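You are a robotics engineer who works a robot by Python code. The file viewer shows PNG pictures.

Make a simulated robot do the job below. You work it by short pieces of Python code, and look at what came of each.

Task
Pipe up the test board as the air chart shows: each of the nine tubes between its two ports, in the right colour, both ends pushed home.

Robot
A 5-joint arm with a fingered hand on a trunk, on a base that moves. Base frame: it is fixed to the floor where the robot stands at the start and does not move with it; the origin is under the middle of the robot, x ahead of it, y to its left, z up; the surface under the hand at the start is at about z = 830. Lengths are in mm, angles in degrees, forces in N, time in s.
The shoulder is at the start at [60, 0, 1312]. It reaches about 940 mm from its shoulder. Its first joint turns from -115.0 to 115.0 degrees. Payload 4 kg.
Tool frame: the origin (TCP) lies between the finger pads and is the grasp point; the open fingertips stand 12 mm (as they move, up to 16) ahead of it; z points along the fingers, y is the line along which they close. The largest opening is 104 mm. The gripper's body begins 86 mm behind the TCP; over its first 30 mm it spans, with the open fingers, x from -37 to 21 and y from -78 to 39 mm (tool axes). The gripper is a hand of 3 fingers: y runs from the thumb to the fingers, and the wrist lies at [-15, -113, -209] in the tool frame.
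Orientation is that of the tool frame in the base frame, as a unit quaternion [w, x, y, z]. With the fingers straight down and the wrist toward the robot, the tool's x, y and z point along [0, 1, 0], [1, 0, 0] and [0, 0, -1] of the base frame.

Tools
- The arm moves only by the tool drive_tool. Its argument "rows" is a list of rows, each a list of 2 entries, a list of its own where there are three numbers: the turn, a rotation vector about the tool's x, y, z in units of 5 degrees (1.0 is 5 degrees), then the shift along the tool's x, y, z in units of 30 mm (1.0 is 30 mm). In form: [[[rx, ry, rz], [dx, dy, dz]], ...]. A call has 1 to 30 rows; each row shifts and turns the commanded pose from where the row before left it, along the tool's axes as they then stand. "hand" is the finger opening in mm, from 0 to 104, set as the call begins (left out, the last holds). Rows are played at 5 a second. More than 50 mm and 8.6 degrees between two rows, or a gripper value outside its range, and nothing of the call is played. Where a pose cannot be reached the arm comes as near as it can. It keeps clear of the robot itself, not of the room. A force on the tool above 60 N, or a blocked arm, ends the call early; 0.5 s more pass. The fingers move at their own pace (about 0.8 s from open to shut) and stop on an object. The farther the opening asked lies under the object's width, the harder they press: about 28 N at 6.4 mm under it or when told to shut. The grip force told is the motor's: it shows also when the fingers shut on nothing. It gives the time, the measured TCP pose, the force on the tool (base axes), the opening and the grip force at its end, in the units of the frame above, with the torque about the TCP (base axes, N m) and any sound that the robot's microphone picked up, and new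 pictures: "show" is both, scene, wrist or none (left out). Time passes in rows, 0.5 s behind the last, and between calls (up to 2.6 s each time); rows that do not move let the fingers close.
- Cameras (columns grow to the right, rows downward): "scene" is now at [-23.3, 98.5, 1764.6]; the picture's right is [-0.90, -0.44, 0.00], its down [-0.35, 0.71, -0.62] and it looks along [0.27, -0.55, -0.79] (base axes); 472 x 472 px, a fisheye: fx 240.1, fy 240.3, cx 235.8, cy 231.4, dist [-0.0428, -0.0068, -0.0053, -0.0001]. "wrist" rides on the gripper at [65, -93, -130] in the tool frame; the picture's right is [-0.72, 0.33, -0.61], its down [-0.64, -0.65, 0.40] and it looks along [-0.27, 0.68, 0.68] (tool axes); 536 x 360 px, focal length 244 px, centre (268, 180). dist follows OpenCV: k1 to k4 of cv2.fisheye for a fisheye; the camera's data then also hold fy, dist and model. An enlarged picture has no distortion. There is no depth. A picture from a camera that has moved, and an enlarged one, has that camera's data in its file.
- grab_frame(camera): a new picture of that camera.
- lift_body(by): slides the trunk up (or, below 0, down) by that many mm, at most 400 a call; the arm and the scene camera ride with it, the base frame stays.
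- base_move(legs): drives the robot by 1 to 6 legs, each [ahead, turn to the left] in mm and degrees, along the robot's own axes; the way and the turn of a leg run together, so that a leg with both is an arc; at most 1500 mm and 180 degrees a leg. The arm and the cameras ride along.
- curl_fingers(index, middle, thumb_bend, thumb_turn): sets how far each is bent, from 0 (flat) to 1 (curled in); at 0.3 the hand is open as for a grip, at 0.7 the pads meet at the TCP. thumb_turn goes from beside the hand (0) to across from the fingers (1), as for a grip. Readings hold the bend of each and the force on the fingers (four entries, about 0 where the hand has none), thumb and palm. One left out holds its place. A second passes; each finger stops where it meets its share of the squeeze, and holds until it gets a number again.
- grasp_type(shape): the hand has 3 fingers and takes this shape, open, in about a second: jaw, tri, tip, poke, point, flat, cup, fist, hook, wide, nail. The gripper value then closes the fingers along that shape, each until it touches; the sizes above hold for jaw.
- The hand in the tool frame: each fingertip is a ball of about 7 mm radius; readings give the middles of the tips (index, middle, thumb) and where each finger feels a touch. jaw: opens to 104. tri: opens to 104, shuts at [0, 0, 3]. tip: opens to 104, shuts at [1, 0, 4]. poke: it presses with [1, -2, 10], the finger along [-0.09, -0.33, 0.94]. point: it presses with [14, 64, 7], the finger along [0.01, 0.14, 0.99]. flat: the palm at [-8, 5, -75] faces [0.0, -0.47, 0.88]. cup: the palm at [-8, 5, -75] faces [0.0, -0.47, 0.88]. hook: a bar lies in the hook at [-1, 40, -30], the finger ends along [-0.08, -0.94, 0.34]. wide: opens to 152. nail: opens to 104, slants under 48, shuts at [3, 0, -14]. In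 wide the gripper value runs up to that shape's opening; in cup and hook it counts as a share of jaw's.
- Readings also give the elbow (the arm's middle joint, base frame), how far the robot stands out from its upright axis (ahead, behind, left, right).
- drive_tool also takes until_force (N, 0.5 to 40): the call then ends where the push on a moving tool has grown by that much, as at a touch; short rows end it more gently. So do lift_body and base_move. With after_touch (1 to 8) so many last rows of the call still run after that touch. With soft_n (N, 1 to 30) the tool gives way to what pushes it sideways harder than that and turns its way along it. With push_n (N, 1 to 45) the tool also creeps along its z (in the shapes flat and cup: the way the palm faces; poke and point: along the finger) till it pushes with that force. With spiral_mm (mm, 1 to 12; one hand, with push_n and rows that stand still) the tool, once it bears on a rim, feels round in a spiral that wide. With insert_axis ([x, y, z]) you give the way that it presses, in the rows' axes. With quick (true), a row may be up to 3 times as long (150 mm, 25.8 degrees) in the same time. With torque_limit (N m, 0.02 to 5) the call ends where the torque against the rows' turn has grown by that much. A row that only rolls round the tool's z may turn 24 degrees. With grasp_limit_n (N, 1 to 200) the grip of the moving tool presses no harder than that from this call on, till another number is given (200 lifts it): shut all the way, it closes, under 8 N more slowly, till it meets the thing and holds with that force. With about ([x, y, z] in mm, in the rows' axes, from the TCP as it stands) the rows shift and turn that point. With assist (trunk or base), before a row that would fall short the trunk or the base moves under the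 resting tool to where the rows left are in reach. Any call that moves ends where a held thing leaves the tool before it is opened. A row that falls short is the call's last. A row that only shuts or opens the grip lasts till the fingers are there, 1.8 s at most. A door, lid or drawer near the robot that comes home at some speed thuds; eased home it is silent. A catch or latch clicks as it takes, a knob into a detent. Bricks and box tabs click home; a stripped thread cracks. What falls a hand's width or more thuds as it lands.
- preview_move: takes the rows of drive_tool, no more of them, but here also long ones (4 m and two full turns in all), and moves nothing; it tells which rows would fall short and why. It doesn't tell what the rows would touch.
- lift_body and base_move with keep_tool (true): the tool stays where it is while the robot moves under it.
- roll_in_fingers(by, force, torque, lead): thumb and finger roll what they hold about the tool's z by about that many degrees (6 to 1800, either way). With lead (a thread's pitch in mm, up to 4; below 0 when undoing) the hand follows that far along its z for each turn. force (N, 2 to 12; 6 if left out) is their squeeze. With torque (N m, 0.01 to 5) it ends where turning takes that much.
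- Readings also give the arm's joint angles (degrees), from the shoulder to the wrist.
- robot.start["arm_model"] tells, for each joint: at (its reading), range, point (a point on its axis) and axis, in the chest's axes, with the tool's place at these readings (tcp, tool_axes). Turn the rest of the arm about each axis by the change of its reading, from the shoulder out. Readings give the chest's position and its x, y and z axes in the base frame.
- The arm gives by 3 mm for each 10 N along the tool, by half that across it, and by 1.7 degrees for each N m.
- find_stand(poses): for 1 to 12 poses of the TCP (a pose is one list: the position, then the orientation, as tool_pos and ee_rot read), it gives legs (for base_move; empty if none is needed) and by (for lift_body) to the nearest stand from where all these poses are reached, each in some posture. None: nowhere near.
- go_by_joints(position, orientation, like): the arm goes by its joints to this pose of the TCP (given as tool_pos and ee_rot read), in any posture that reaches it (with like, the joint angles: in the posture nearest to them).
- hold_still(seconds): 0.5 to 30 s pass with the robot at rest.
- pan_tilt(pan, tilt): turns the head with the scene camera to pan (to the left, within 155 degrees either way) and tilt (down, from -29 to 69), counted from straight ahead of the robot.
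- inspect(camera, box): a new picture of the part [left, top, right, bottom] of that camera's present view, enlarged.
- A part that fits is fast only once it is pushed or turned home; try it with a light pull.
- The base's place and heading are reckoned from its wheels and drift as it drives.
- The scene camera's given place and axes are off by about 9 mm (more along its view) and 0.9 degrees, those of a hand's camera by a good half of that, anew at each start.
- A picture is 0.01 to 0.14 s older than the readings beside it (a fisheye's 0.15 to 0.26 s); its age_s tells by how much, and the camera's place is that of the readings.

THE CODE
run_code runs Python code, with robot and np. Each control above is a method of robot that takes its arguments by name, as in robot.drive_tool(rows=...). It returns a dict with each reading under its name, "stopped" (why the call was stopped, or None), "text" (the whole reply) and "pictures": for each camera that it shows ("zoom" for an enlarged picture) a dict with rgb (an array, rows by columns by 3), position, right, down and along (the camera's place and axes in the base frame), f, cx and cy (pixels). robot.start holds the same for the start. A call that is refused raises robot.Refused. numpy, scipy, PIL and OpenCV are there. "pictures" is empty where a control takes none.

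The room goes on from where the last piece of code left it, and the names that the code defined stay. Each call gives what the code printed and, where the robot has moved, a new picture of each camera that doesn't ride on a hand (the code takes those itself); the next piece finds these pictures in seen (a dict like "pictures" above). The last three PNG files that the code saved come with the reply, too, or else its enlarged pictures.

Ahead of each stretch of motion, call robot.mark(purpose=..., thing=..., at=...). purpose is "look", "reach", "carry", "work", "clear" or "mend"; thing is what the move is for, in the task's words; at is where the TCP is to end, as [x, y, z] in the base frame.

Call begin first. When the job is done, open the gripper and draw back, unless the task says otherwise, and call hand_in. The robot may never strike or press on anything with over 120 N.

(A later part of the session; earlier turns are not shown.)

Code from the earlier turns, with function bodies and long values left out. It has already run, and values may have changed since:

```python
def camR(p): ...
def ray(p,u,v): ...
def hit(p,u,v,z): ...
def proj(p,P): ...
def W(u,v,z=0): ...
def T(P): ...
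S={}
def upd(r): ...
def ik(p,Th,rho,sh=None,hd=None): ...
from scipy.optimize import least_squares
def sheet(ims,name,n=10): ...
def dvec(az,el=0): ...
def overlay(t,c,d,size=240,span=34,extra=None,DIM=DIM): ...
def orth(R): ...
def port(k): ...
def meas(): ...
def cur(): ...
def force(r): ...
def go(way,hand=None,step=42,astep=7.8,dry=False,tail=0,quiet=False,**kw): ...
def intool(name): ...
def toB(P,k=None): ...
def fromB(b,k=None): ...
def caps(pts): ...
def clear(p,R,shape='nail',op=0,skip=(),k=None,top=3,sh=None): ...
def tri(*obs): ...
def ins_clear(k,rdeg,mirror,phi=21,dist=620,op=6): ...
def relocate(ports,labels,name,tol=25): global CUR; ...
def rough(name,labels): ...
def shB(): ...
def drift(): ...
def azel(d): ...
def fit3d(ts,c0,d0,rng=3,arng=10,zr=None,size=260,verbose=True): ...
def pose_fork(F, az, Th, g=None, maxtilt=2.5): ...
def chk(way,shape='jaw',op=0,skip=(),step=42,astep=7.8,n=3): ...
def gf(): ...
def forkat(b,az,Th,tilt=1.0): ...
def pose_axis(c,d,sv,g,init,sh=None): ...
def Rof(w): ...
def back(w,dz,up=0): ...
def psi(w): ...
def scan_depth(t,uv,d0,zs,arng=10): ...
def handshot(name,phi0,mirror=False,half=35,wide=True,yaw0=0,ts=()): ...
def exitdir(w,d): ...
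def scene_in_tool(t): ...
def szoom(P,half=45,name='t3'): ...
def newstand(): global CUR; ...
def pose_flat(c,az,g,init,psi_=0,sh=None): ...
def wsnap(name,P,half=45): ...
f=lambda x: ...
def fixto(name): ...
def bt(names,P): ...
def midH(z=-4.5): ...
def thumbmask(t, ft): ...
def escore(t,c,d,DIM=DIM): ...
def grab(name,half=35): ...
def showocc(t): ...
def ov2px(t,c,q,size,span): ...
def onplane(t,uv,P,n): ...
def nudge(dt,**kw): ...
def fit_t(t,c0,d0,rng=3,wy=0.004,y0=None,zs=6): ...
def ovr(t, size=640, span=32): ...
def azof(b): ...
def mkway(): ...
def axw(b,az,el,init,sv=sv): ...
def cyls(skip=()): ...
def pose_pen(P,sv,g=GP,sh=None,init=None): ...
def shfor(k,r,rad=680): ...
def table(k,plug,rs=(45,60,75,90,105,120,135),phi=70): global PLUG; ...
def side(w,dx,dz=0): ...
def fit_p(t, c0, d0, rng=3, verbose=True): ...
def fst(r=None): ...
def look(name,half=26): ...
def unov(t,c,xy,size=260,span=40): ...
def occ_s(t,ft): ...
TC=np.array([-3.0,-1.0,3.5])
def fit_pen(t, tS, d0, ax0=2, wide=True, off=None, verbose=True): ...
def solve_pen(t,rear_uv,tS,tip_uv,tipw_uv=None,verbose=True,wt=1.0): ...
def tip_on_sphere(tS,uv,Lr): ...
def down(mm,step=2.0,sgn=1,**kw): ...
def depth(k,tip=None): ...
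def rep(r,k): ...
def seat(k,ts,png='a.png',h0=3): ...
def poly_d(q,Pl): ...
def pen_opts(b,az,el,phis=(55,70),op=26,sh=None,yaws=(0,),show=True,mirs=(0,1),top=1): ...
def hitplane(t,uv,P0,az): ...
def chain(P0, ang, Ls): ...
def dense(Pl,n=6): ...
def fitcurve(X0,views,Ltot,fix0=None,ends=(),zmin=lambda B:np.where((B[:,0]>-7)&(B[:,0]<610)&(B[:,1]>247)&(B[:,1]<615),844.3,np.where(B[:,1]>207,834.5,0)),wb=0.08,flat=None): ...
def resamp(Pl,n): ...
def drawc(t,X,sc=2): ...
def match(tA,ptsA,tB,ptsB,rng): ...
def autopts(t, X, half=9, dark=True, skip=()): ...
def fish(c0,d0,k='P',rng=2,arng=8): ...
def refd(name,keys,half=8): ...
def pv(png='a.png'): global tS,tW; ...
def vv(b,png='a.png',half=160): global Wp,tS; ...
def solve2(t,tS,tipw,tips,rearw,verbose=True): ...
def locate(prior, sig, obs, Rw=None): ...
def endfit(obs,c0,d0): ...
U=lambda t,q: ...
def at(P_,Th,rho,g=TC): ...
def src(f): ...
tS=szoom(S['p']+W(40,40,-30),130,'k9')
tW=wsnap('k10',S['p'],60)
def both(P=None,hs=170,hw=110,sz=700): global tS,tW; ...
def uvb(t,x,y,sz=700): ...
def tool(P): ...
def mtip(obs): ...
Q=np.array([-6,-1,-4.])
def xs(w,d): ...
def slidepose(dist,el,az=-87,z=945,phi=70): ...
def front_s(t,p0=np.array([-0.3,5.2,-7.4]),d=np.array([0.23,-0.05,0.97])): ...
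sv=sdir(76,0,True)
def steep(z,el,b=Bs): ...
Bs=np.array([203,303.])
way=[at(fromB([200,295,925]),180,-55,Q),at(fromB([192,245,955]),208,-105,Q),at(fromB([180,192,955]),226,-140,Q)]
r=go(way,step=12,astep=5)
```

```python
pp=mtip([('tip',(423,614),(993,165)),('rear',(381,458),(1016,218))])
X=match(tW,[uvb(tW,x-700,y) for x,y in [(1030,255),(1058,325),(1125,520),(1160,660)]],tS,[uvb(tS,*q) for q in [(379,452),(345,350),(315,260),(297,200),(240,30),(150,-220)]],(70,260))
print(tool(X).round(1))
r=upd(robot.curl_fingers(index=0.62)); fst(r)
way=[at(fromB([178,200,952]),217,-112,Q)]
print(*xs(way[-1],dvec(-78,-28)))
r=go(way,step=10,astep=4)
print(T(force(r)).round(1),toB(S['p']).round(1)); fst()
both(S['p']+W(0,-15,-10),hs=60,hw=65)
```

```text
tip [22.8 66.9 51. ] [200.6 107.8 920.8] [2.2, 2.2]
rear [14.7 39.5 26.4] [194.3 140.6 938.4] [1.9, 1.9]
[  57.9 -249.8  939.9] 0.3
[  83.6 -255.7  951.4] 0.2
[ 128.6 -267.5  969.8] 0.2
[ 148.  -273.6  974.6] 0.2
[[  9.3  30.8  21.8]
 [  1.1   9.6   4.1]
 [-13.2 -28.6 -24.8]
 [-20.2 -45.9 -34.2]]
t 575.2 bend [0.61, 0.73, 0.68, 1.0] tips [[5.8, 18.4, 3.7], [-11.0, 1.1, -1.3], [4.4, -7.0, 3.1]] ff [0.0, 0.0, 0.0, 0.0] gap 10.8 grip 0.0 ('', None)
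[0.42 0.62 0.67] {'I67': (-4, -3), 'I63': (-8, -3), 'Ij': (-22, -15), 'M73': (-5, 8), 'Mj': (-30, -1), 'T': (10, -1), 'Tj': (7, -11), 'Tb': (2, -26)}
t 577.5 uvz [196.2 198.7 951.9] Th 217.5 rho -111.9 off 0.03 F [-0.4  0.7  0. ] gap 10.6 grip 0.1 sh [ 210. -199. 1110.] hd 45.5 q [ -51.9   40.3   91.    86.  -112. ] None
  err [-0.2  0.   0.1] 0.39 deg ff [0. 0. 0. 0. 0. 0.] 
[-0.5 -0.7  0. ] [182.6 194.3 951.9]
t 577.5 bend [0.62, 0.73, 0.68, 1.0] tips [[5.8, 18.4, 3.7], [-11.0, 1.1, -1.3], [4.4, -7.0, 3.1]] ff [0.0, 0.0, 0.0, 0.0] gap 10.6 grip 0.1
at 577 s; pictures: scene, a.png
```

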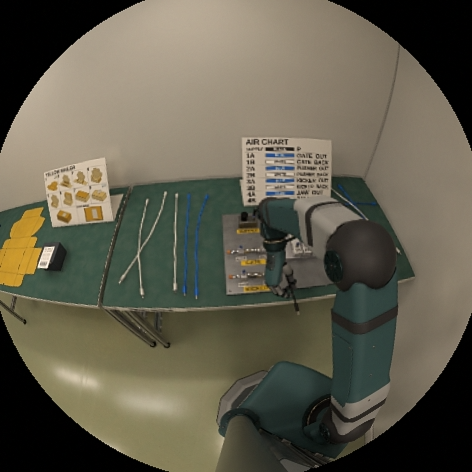

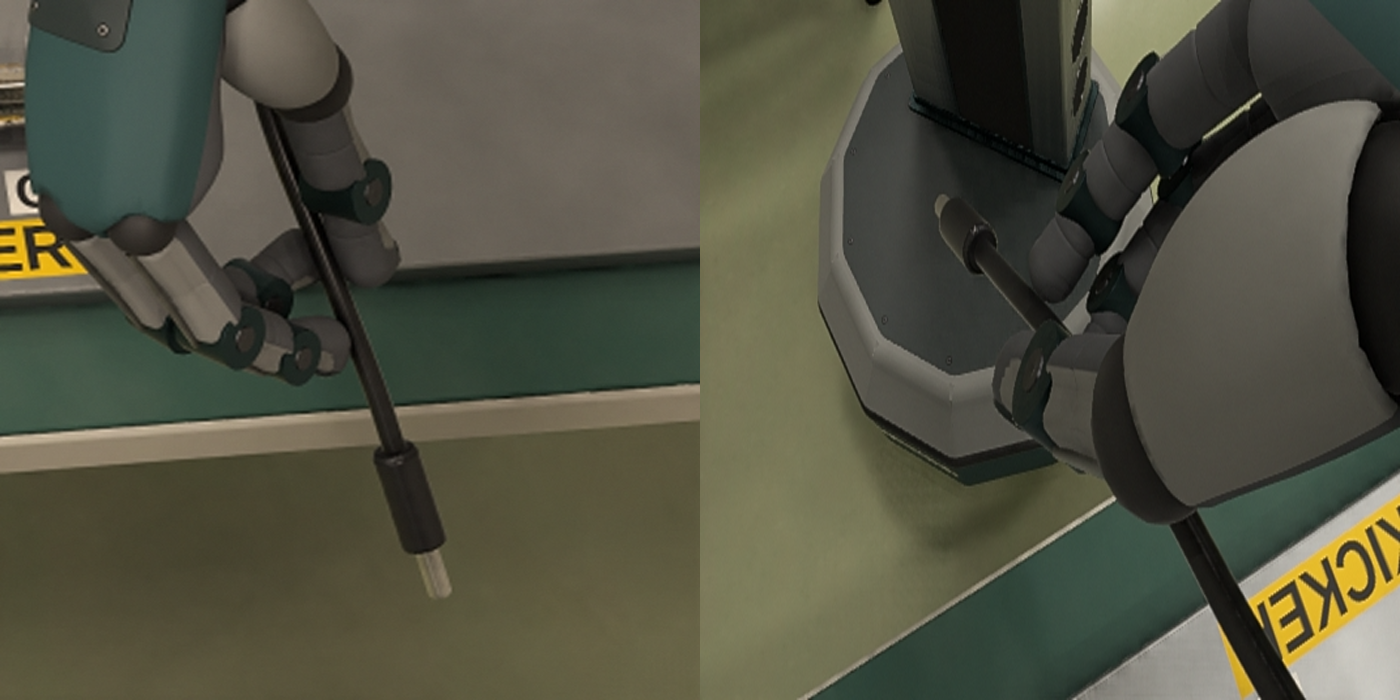

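```python
r=upd(robot.curl_fingers(index=0.66)); fst(r)
way=[at(fromB([175,200,950]),209,-82,Q),at(fromB([168,195,950]),204,-50,Q)]
for w in way: print(*xs(w,dvec(-80,-28)))
for k in range(3):
    r=go(way,step=10,astep=5)
    if not r['stopped']: break
    way=way[-1:]
print(T(force(r)).round(1),toB(S['p']).round(1)); fst()
both(S['p']+W(0,-15,-10),hs=60,hw=65)
```

```text
t 578.3 bend [0.64, 0.73, 0.69, 1.0] tips [[5.2, 13.7, 4.1], [-11.0, 1.1, -1.3], [3.8, -8.3, 2.3]] ff [0.0, 0.0, 0.0, 0.0] gap 6.6 grip 0.0 ('', None)
[0.53 0.41 0.74] {'I67': (-7, 1), 'I63': (-11, 3), 'Ij': (-26, -3), 'M73': (0, 9), 'Mj': (-26, 11), 'T': (9, -5), 'Tj': (6, -17), 'Tb': (0, -33)}
[0.44 0.13 0.89] {'I67': (-8, 5), 'I63': (-12, 9), 'Ij': (-23, 8), 'M73': (6, 7), 'Mj': (-13, 19), 'T': (5, -8), 'Tj': (5, -21), 'Tb': (0, -37)}
t 581.4 uvz [179.3 193.3 949.5] Th 204.1 rho -49.9 off -0.08 F [-0.6  0.  -0.1] gap 5.6 grip 0.0 sh [ 210. -198. 1110.] hd 45.5 q [-51.5  36.7  95.4  72.1 -49.8] None
  err [-1.1  0.7  0.6] 0.20 deg ff [0. 0. 0. 0. 0. 0.] 
[ 0.2 -0.5 -0.1] [165.9 188.4 949.5]
t 581.4 bend [0.65, 0.73, 0.69, 1.0] tips [[5.4, 13.6, 3.6], [-11.0, 1.1, -1.3], [3.8, -8.3, 2.3]] ff [0.0, 0.0, 0.0, 0.0] gap 5.6 grip 0.0
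at 581 s; pictures: scene, a.png
```

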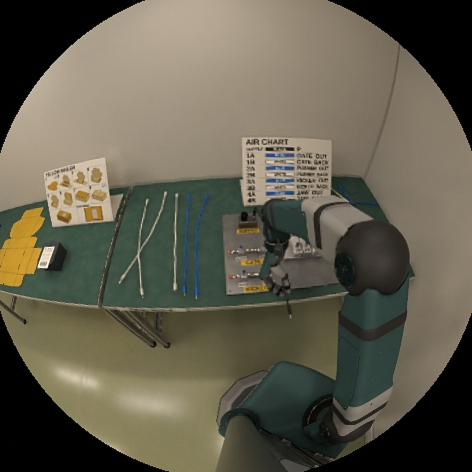

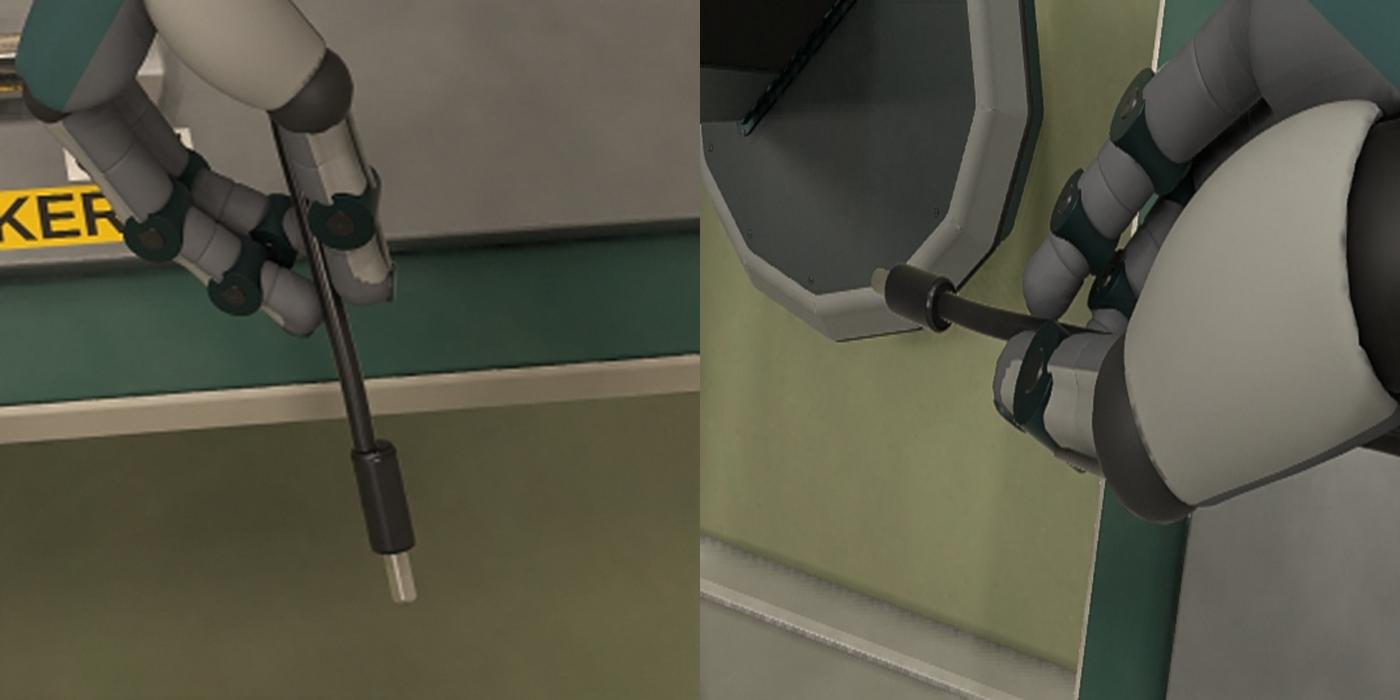

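```python
r=upd(robot.curl_fingers(index=0.675,middle=0.695,thumb_bend=0.695)); fst(r)
way=[slidepose(385,-22,phi=72),slidepose(426,-17,phi=74)]
robot.mark(purpose='reach',thing='black tube, free end',at=[float(x) for x in way[-1][0]])
r=go(way,step=6,astep=4,until_force=2.5)
print(T(force(r)).round(1),toB(S['p']).round(1)); fst()
both(S['p']+W(0,-10,-5),hs=45,hw=50)
```

```text
t 582.3 bend [0.67, 0.7, 0.7, 1.0] tips [[6.4, 10.5, 3.9], [-10.4, 7.7, 4.5], [3.7, -10.0, 3.5]] ff [0.0, 0.1, 0.0, 0.1] gap 5.9 grip 0.1 ('', None)
t 586.1 uvz [149.7 134.4 944.6] Th 213.2 rho -16.0 off -0.04 F [ 0.7 -1.1 -0.4] gap 5.8 grip 0.1 sh [ 210. -198. 1110.] hd 45.5 q [-54.   36.7 101.1  75.3 -15.9] None
  err [-0.3  1.1 -0.5] 0.37 deg ff [0.2 0.  0.1 0.  0.1 0. ] 
[ 0.7  1.1 -0.4] [137.9 128.8 944.6]
t 586.1 bend [0.67, 0.69, 0.7, 1.0] tips [[6.4, 10.5, 3.9], [-10.4, 7.7, 4.5], [3.7, -10.0, 3.5]] ff [0.2, 0.0, 0.1, 0.0] gap 5.8 grip 0.1
at 588 s; pictures: scene, a.png
```

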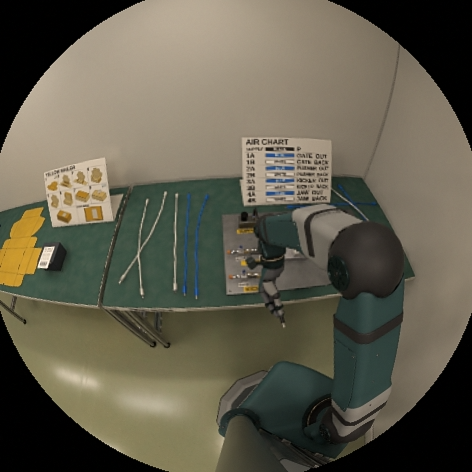

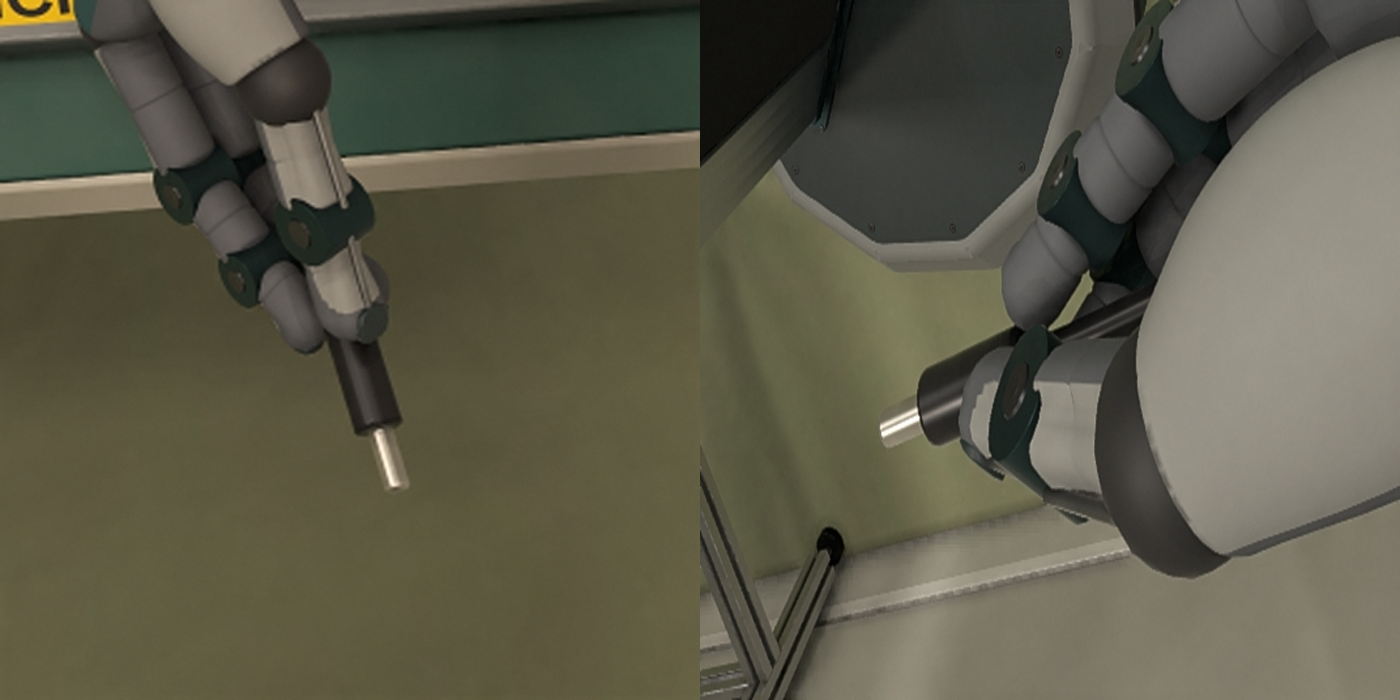

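```python
r=upd(robot.curl_fingers(index=0.705,middle=0.705,thumb_bend=0.745)); fst(r); print(T(force(r)).round(1))
both(S['p']+W(0,-10,-5),hs=45,hw=50)
```

```text
t 591.1 bend [0.69, 0.71, 0.72, 0.99] tips [[6.9, 7.0, 4.2], [-10.9, 5.6, 2.9], [6.7, -3.9, 1.7]] ff [0.0, 3.5, 0.0, 0.1] gap 0.0 grip 1.3 ([None, [-6.0, 2.2, 10.3], None], None)
[-0.1  0.5  0.1]
at 592 s; pictures: scene, a.png
```

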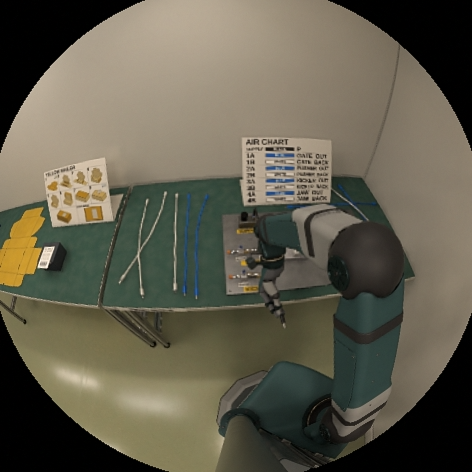

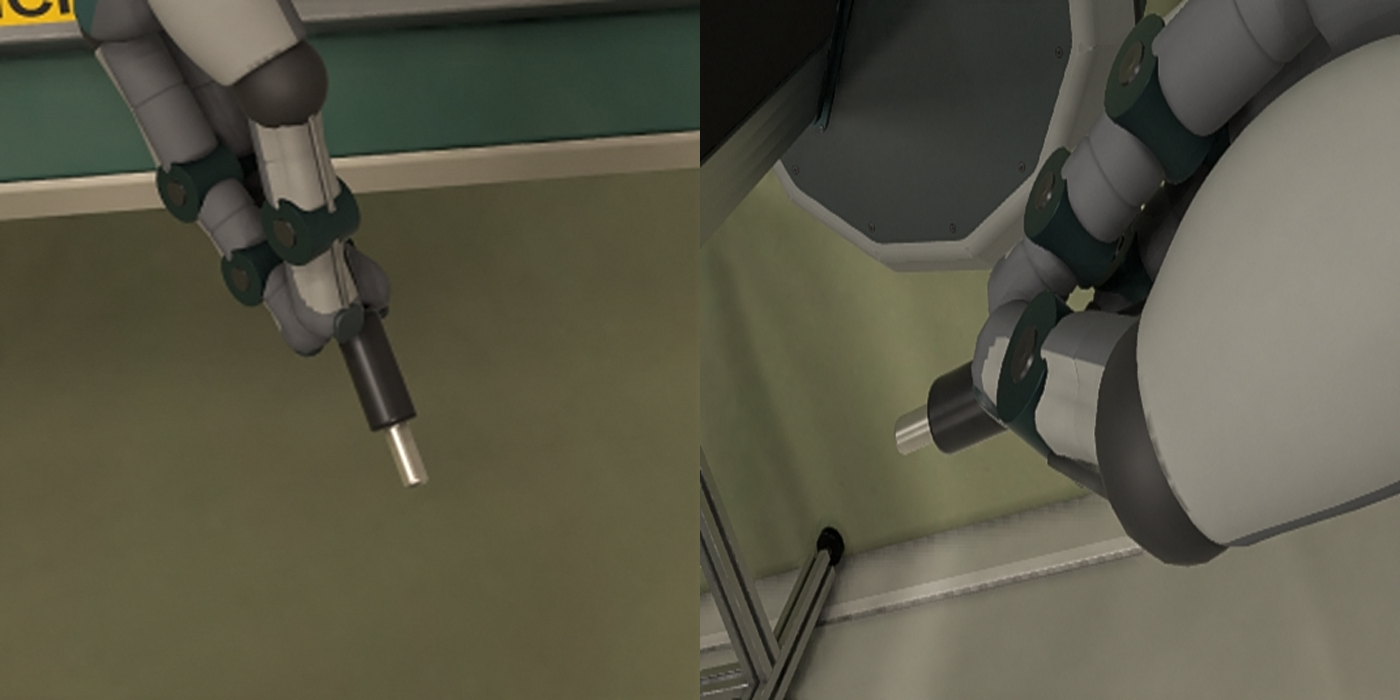

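```python
pp=mtip([('tip',(416,483),(900,436)),('front',(393,421),(937,416))])
p_,R_=meas(); d0=pp[0]-pp[1]; d0/=np.linalg.norm(d0); print(R_.T@d0)
t,tS2=look('g1',30)
c0=tool(pp[0]-26*d0); d0t=R_.T@d0
sheet([overlay(t,c0,d0t,450,30),overlay(tS2,c0,d0t,450,30)],'b.png',2); print(c0,c0-12.7*d0t)
```

```text
tip [ 8.2 -6.8 44.9] [147.   83.9 936.9] [1.0, 1.0]
front [ 6.6 -6.1 30.9] [143.5  96.9 941. ] [1.2, 1.2]
[ 0.1142116  -0.04891943  0.99225128]
[ 5.24172155 -5.50025881 19.09823406] [ 3.79123421 -4.87898199  6.49664283]
at 592 s; pictures: b.png
```

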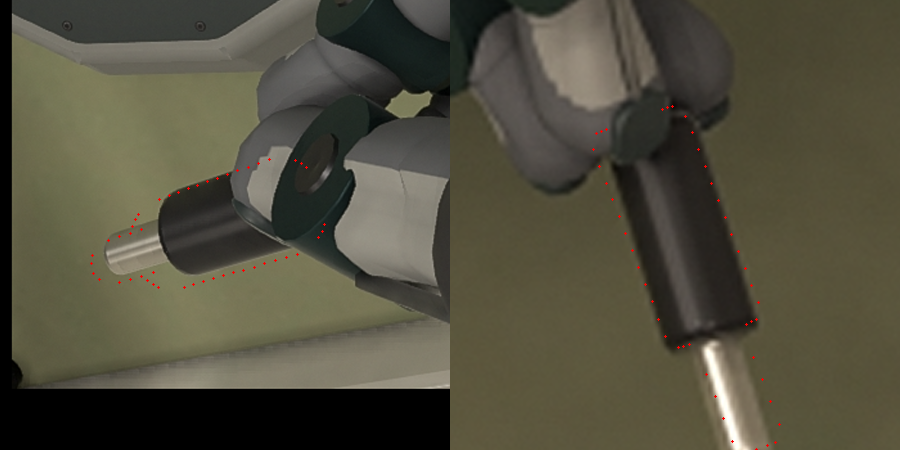

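```python
dT=np.array([0.2,-0.04,0.98]); dT/=np.linalg.norm(dT); tipT=np.array([-1,1,10.])+38.7*dT
P=port('P'); wP=pose_pen(P+[0,0,30],dT,tipT,init=(140,-20)); print(toB(wP[0]),wP[1:],ik(*wP),clear(wP[0],Rof(wP),'jaw',0))
wI=pose_pen(P+[0,0,-13],dT,tipT,init=(140,-20)); print(clear(wI[0],Rof(wI),'jaw',0,skip=('P',)))
way=[pose_axis(fromB([160,230,955]),dvec(-83,-38),dT,TC,(190,-20)),pose_axis(fromB([195,350,965]),dvec(-72,-66),dT,TC,(160,-20)),wP]
for w in way: print(toB(w[0]).round(),np.round(w[1:]),toB(w[0]+Rof(w)@tipT).round())
chk(way,'jaw',0)
robot.mark(purpose='carry',thing='black tube to P',at=[float(x) for x in wP[0]])
r=go(way,step=20,astep=4)
print(T(force(r)).round(1),toB(S['p']).round(1)); fst()
pv('b.png'); both(S['p']+W(-20,30,40),hs=150,hw=70)
```

```text
[223.68404254 458.47265277 954.95862842] (np.float64(139.2731067825608), np.float64(-17.83213515097936)) [-41.18434293  38.02796758  91.38186744   9.86327176 -17.83213515] [('middle-1A', 51.6), ('middle-solen', 54.8), ('thumb-valves', 65.7)]
[('middle-solen', 16.1), ('middle-1A', 17.8), ('thumb-valves', 25.6)]
[156. 232. 957.] [191. -20.] [164. 196. 925.]
[191. 350. 967.] [163. -29.] [200. 334. 923.]
[224. 458. 955.] [139. -18.] [226. 460. 907.]
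12 rows; least [(51.6, 'middle-1A', 11), (54.9, 'middle-1A', 10), (63.2, 'index-KO', 4)] IK bad [] q end [-41.  38.  91.  10. -18.]
t 596.6 uvz [243.2 461.3 956.1] Th 139.1 rho -18.2 off -0.07 F [ 0.4 -0.6 -1.1] gap 0.0 grip 0.2 sh [ 210. -198. 1110.] hd 45.5 q [-41.1  37.9  91.2  10.1 -18.2] None
  err [-0.7  0.1  1.7] 0.43 deg ff [0.  0.6 0.  0.  0.  0. ] [None, [-5.8, 4.4, 10.5], None]
[ 0.4  0.6 -1.1] [222.4 458.  956.1]
t 596.6 bend [0.7, 0.7, 0.72, 0.99] tips [[6.9, 7.0, 4.2], [-10.2, 8.2, 3.7], [5.9, -3.5, 1.9]] ff [0.0, 0.6, 0.0, 0.0] gap 0.0 grip 0.2 
p1 [[-1.9, -1.1], [-2.3, -1.0]]
p2 [[-0.9, -0.8], [-1.1, -0.7], [-0.8, -0.6]]
at 598 s; pictures: scene, b.png, a.png
```

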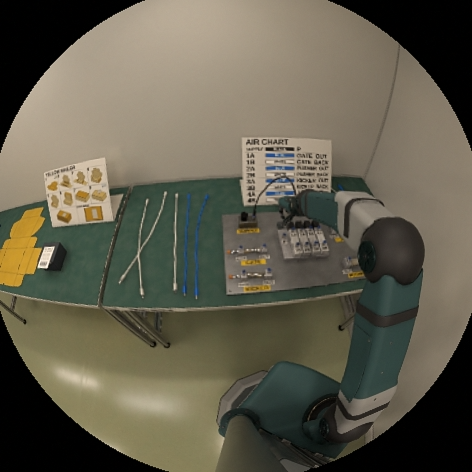

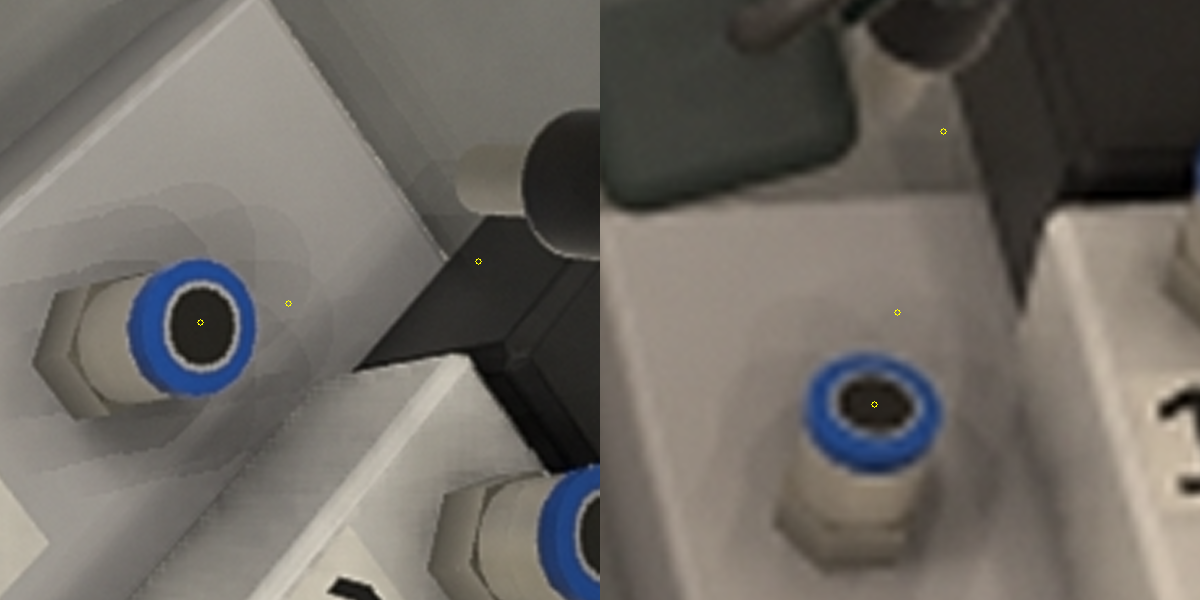

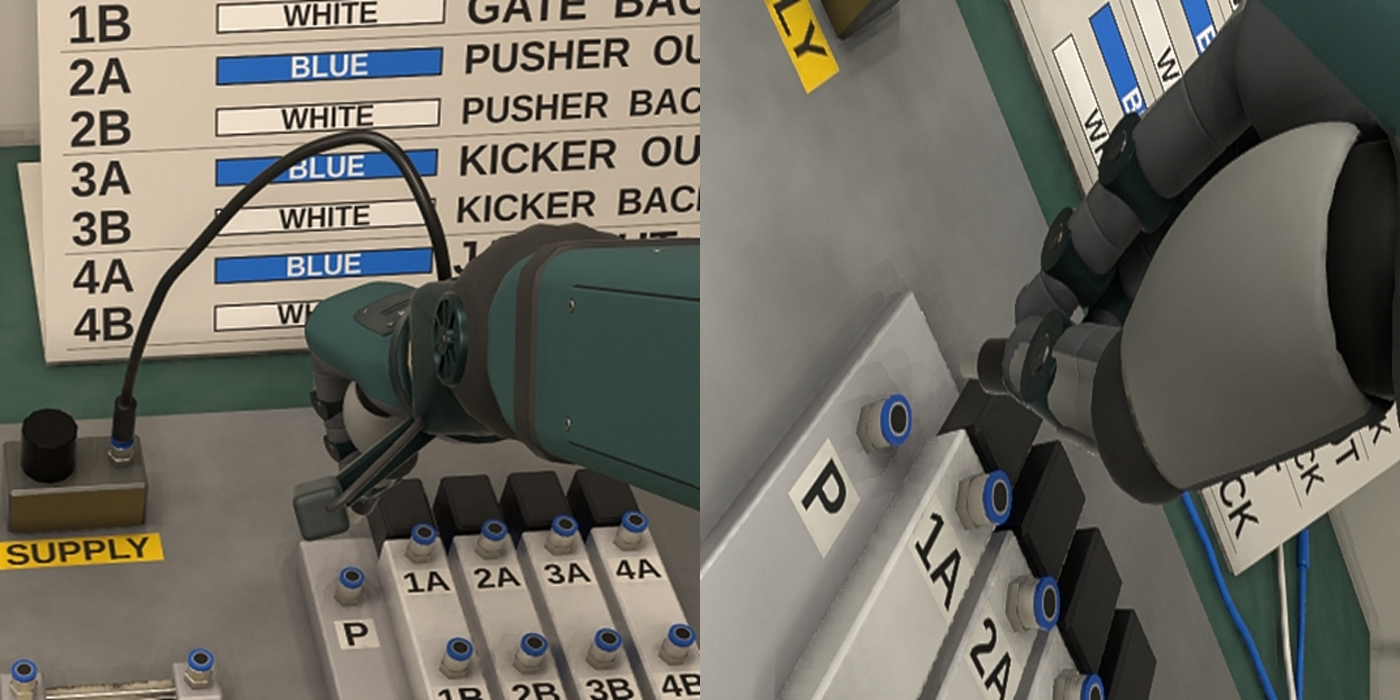

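```python
r=upd(robot.curl_fingers(middle=0.72)); fst(r)
def pv2(k,refs,h=25,span=32,png='a.png'):
    global tW,tS,Pk,Ck,SPAN
    Pk=port(k); Ck=Pk+[0,0,h]; SPAN=span
    wsnap('p1',Pk+W(10,0,h),span+22); szoom(Pk+W(10,0,h),span+22,'p2'); tW=refd('p1',refs); tS=refd('p2',refs)
    sheet([overlay(x,Ck,None,700,span,extra=[(Pk+[0,0,h_],0.3) for h_ in (0,10,20,30,40)]) for x in (tW,tS)],png,2)
def ov(t,x,y): return unov(t,Ck,(x%700,y),700,SPAN)
pv2('P',['P','1A','2A'],h=30)
```

```text
t 598.4 bend [0.7, 0.71, 0.72, 0.99] tips [[7.1, 6.2, 3.1], [-10.3, 5.7, 3.0], [5.9, -3.5, 1.9]] ff [0.0, 0.0, 0.0, 0.0] gap 0.0 grip 0.0 ('', None)
p1 [[-1.7, -1.2], [-1.9, -1.2], [-2.2, -1.1]]
p2 [[-0.9, -0.9], [-0.9, -0.8], [-1.0, -0.7]]
at 598 s; pictures: scene, a.png
```

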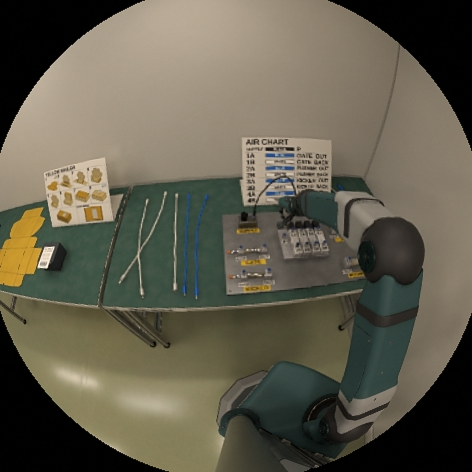

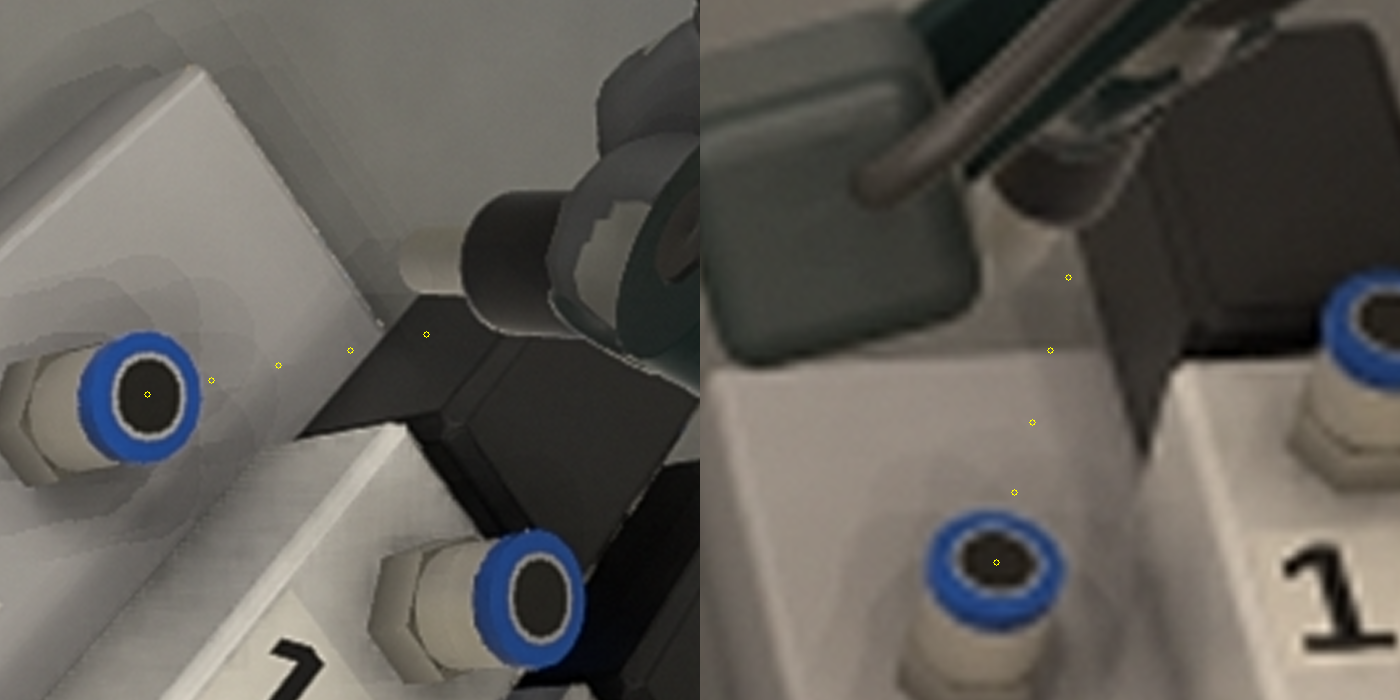

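```python
tp,e=tri((tW,ov(tW,424,259)),(tS,ov(tS,1012,243))); print('tip-port',T(tp-Pk).round(1),e)
# hand pose as the wrist camera sees it
def handpose(t=None):
    t=tW if t is None else t; q=intool('p1'); Rh=camR(t)@orth(camR(q)).T; Rh=orth(Rh); return t['position']-Rh@q['position'],Rh
ph,Rh=handpose(); print(T(ph-meas()[0]).round(1))
print('tip in tool',((tp-ph)@Rh).round(1))
q=intool('p1'); dr=ray(q,*ov(tW,424,259)); df=ray(q,*ov(tW,512,263))
for s in np.arange(195,225,4):
    x=q['position']+s*dr; pin=np.array([-1.5,1.5,3.5]); d=(x-pin)/np.linalg.norm(x-pin); fr=x-13.3*d; v=fr-q['position']
    print(s,x.round(1),'len %.1f'%np.linalg.norm(x-pin),d.round(2),'front off %.1f'%np.linalg.norm(v-df*(v@df)),T(ph+Rh@x-Pk).round(1),(proj(tS,ph+Rh@x)-np.array(ov(tS,1012,243))).round(1))
```

```text
tip-port [-2.9  7.1 36.5] [0.2, 0.2]
[ 1.8  1.5 -0.2]
tip in tool [ 8.6  6.1 42.4]
195 [ 9.6  4.4 39.5] len 37.8 [0.29 0.08 0.95] front off 1.7 [-4.1  5.  39.1] [-0.7  0.4]
199 [ 8.5  6.3 42.9] len 40.9 [0.25 0.12 0.96] front off 1.0 [-2.8  7.3 36.1] [-0.2  0.6]
203 [ 7.4  8.2 46.2] len 44.2 [0.2  0.15 0.97] front off 0.5 [-1.5  9.6 33.1] [0.4 0.8]
207 [ 6.3 10.  49.6] len 47.5 [0.16 0.18 0.97] front off 0.7 [-0.1 11.9 30.1] [0.9 1. ]
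211 [ 5.2 11.9 52.9] len 51.0 [0.13 0.2  0.97] front off 1.3 [ 1.2 14.2 27.2] [1.4 1.3]
215 [ 4.1 13.8 56.3] len 54.5 [0.1  0.23 0.97] front off 1.8 [ 2.5 16.6 24.2] [1.9 1.5]
219 [ 3.  15.7 59.6] len 58.1 [0.08 0.24 0.97] front off 2.3 [ 3.8 18.9 21.2] [2.5 1.7]
223 [ 1.9 17.6 63. ] len 61.7 [0.06 0.26 0.96] front off 2.8 [ 5.2 21.2 18.2] [3.  1.9]
at 598 s; pictures: none, as the robot has not moved
```

```python
dT=np.array([0.21,0.14,0.97]); dT/=np.linalg.norm(dT); tipT=np.array([7.6,7.8,45.5]); off=ph-meas()[0]
w=pose_pen(Pk-off+[0,0,11],dT,tipT,init=cur()[1:]); print(np.round(w[1:]),clear(w[0],Rof(w),'jaw',0))
wI=pose_pen(Pk+[0,0,-13],dT,tipT,init=w[1:]); print(clear(wI[0],Rof(wI),'jaw',0,skip=('P',)))
robot.mark(purpose='carry',thing='black tube to P',at=[float(x) for x in w[0]])
r=go([w],step=10,astep=3); fst()
pv2('P',['1A','2A'],h=15,span=25)
```

```text
[149. -24.] [('middle-1A', 32.8), ('middle-solen', 34.5), ('index-P', 45.4)]
[('middle-solen', 13.8), ('middle-1A', 16.9), ('middle-valves', 23.2)]
t 599.8 uvz [244.5 459.1 932.4] Th 148.9 rho -23.7 off 0.05 F [0.1 0.4 0.4] gap 0.0 grip 0.1 sh [ 210. -198. 1110.] hd 45.5 q [-41.4  43.3  82.3  23.3 -23.7] None
  err [ 0.9 -0.9 -1.4] 0.39 deg ff [0.  0.  0.1 0.  0.  0.1] 
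t 599.8 bend [0.7, 0.71, 0.72, 0.99] tips [[7.1, 6.2, 3.1], [-10.4, 4.9, 2.6], [5.9, -3.5, 1.9]] ff [0.0, 0.0, 0.0, 0.1] gap 0.0 grip 0.1 
p1 [[-1.3, -1.9]]
p2 [[-1.0, -0.8], [-1.1, -0.7]]
at 600 s; pictures: scene, a.png
```

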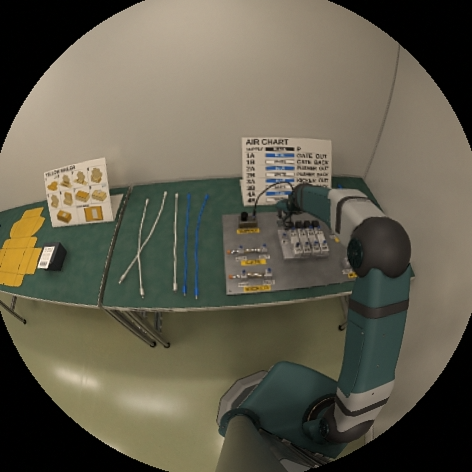

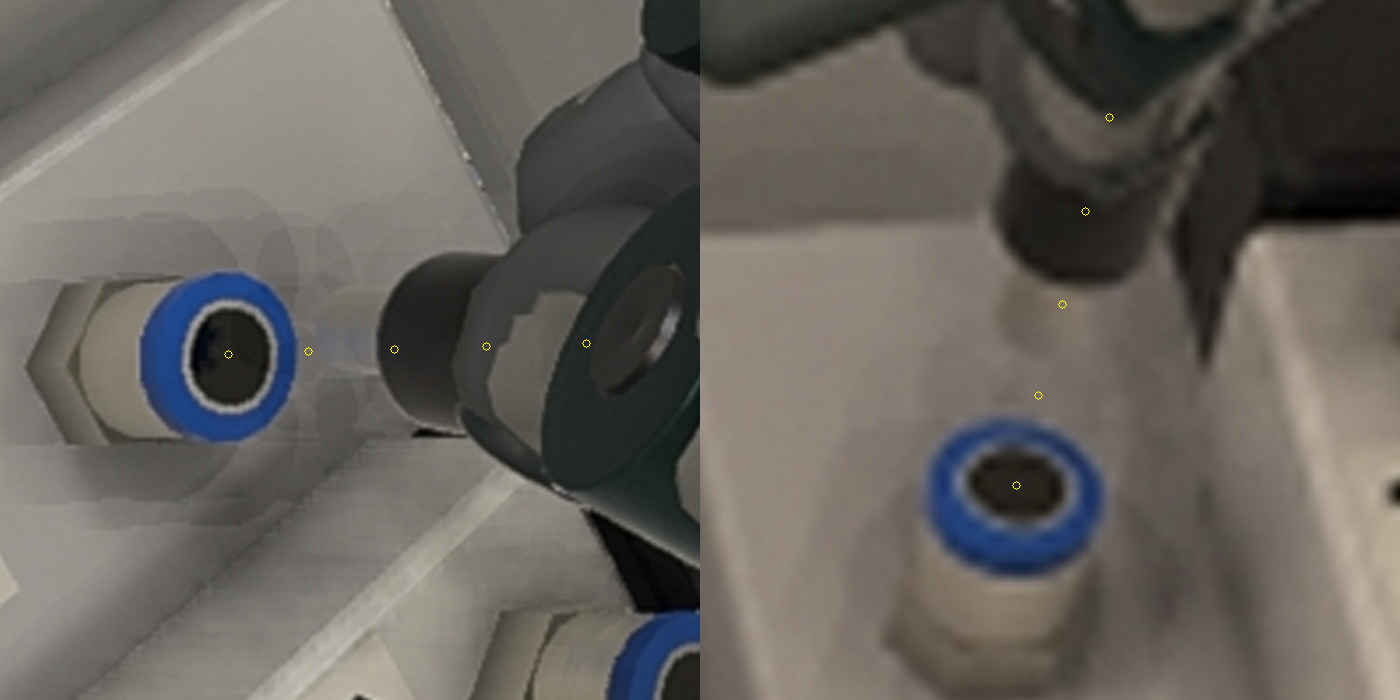

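```python
def tipfit(wtip,wfront,stip=None,L=43.0,pin=np.array([-1.5,1.5,3.5]),sL=1.5):
    global ph,Rh,tipT,dT,off
    ph,Rh=handpose(); q=intool('p1')
    def offr(t,uv,X): d=ray(t,*uv); v=X-t['position']; return v-d*(v@d)
    def f(x):
        d=(x-pin)/np.linalg.norm(x-pin); r=[offr(q,ov(tW,*wtip),x)/0.3,[(np.linalg.norm(x-pin)-L)/sL]]
        if wfront is not None: r.append(offr(q,ov(tW,*wfront),x-13.3*d)/0.8)
        if stip is not None: r.append(offr(tS,ov(tS,*stip),ph+Rh@x)/0.4)
        return np.concatenate(r)
    r=least_squares(f,tipT); tipT=r.x; dT=(tipT-pin)/np.linalg.norm(tipT-pin); off=ph-meas()[0]
    print('tipT',tipT.round(1),'dT',dT.round(2),'L %.1f'%np.linalg.norm(tipT-pin),'tip-port',T(ph+Rh@tipT-Pk).round(1),'lean',T(Rh@dT).round(2),'cost %.1f'%r.cost)
    return ph+Rh@tipT
tp=tipfit((346,329),(448,341),(1047,320))
```

```text
tipT [ 5.9 11.3 43. ] dT [0.18 0.24 0.95] L 41.3 tip-port [ 0.3  2.9 12.4] lean [-0.    0.1  -0.99] cost 13.4
at 600 s; pictures: none, as the robot has not moved
```

```python
tp2,e=tri((tW,ov(tW,346,329)),(tS,ov(tS,1047,320))); print(T(tp2-Pk).round(1),e)
p0,th0,rh0=cur(); w=(p0+(Pk+[0,0,3.5]-(tp+tp2)/2),th0,rh0)
r=go([w],step=5,astep=3); fst()
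pv2('P',['1A','2A'],h=10,span=20)
```

```text
[-2.6 -2.5 20.7] [1.0, 1.0]
t 601.0 uvz [245.5 457.4 921.4] Th 148.8 rho -23.8 off -0.11 F [-1.   1.   2.7] gap 0.0 grip 0.6 sh [ 210. -199. 1110.] hd 45.5 q [-41.4  44.3  82.7  21.8 -23.6] None
  err [-0.3 -1.3  1.1] 0.20 deg ff [0.  2.  0.  0.  0.1 0.1] [None, [-5.7, 4.3, 7.9], None]
t 601.0 bend [0.7, 0.71, 0.72, 0.99] tips [[7.1, 6.2, 3.1], [-10.4, 4.2, 1.3], [5.5, -4.7, 1.9]] ff [0.0, 2.0, 0.1, 0.1] gap 0.0 grip 0.6 
p1 [[-1.0, -2.3]]
p2 [[-0.9, -0.9], [-1.0, -0.9]]
at 602 s; pictures: scene, a.png
```

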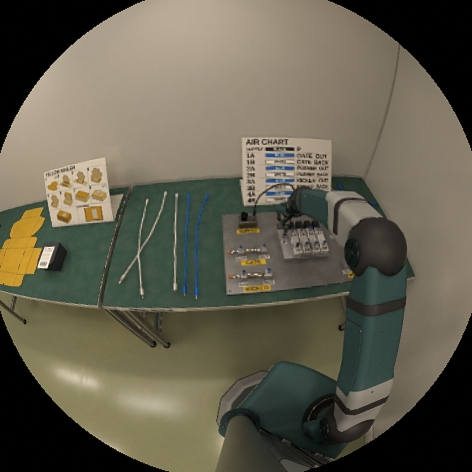

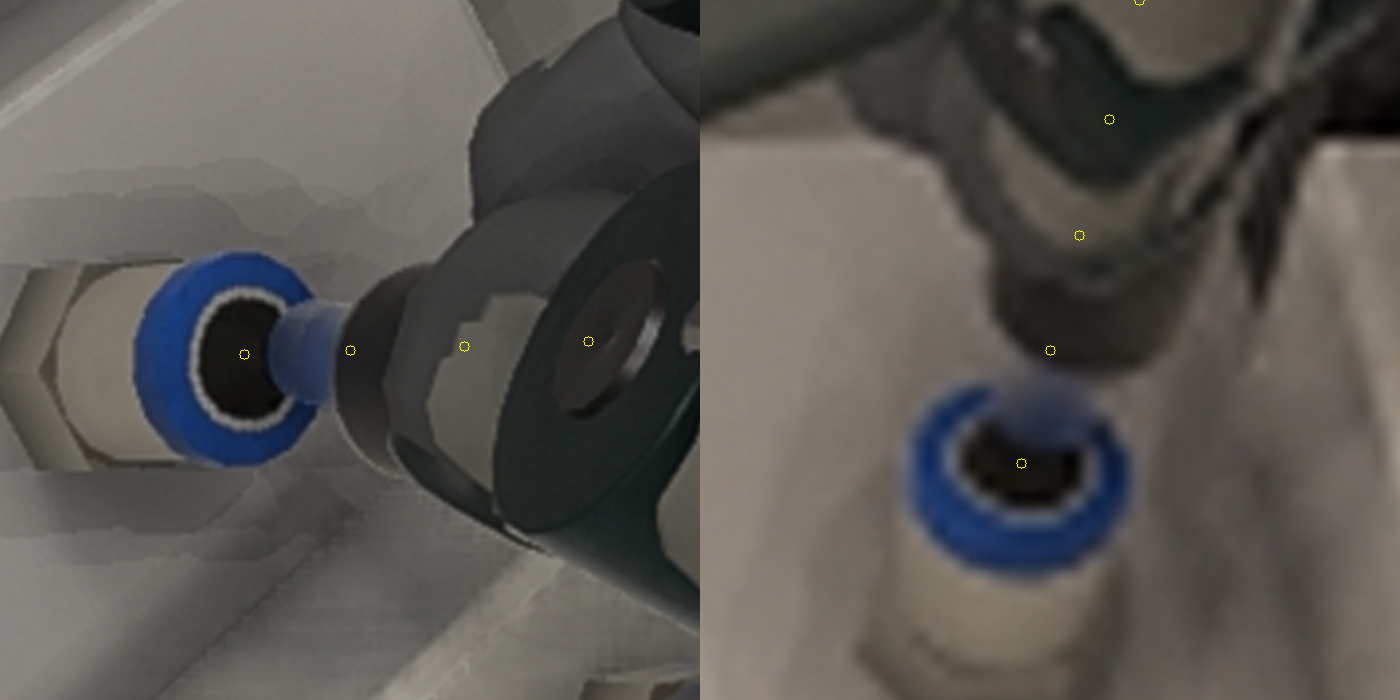

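```python
for dz in (0,1):
    print([T(hit(t_,*ov(t_,*q_),Pk[2]+dz)-Pk).round(1) for t_,q_ in ((tW,(308,352)),(tS,(1041,405)))])
tp=hit(tW,*ov(tW,308,352),Pk[2]+0.3); ph,Rh=handpose(); tipT=(tp-ph)@Rh; pin=np.array([-1.5,1.5,3.5]); dT=(tipT-pin)/np.linalg.norm(tipT-pin)
print(tipT.round(1),np.linalg.norm(tipT-pin),dT.round(2),T(Rh@dT).round(2))
q=intool('p1'); df=ray(q,*ov(tW,420,368)); 
for s in np.arange(178,200,3):
    x=q['position']+s*df; d=tipT-x; print(s,np.linalg.norm(d).round(1),T(Rh@d/np.linalg.norm(d)).round(2),(tipT-38.7*d/np.linalg.norm(d)).round(1))
```

```text
[array([2.6, 3.8, 0. ]), array([2.1, 4. , 0. ])]
[array([2.2, 3.1, 1. ]), array([1.7, 3.2, 1. ])]
[ 3.9 11.7 42.7] 40.89682939100488 [0.13 0.25 0.96] [ 0.04  0.13 -0.99]
178 25.5 [ 0.19  0.35 -0.91] [ 7.6 -4.3  7.7]
181 22.7 [ 0.17  0.33 -0.93] [ 6.5 -3.8  7.3]
184 19.8 [ 0.14  0.3  -0.94] [ 4.9 -3.1  7. ]
187 17.0 [ 0.1   0.26 -0.96] [ 2.9 -2.1  6.6]
190 14.3 [ 0.05  0.21 -0.98] [ 0.2 -0.6  6.2]
193 11.7 [-0.03  0.12 -0.99] [-3.8  1.6  6.2]
196 9.4 [-0.15 -0.01 -0.99] [-9.7  5.3  7.1]
199 7.6 [-0.33 -0.22 -0.92] [-17.9  11.4  10.8]
at 602 s; pictures: none, as the robot has not moved
```

```python
p0,th0,rh0=cur()
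r=go([(p0+W(-0.3,-0.4,2.6),th0,rh0),(p0+W(-2.2,-3.2,2.6),th0,rh0)],step=2,astep=3); fst()
pv2('P',['1A','2A'],h=8,span=16)
```

```text
t 603.1 uvz [242.6 454.6 923.4] Th 148.8 rho -23.5 off -0.25 F [-0.8  0.5 -0.1] gap 0.0 grip 0.2 sh [ 210. -199. 1110.] hd 45.5 q [-41.5  43.7  83.5  21.6 -23.5] None
  err [-0.2 -0.9  0.3] 0.35 deg ff [0.  0.1 0.  0.1 0.  0. ] 
t 603.1 bend [0.7, 0.72, 0.72, 0.99] tips [[7.1, 6.2, 3.1], [-11.2, 3.2, 0.1], [5.5, -4.7, 1.9]] ff [0.0, 0.1, 0.0, 0.0] gap 0.0 grip 0.2 
p1 [[0.2, -0.0]]
p2 [[-1.0, -0.8], [-1.0, -0.8]]
at 604 s; pictures: scene, a.png
```

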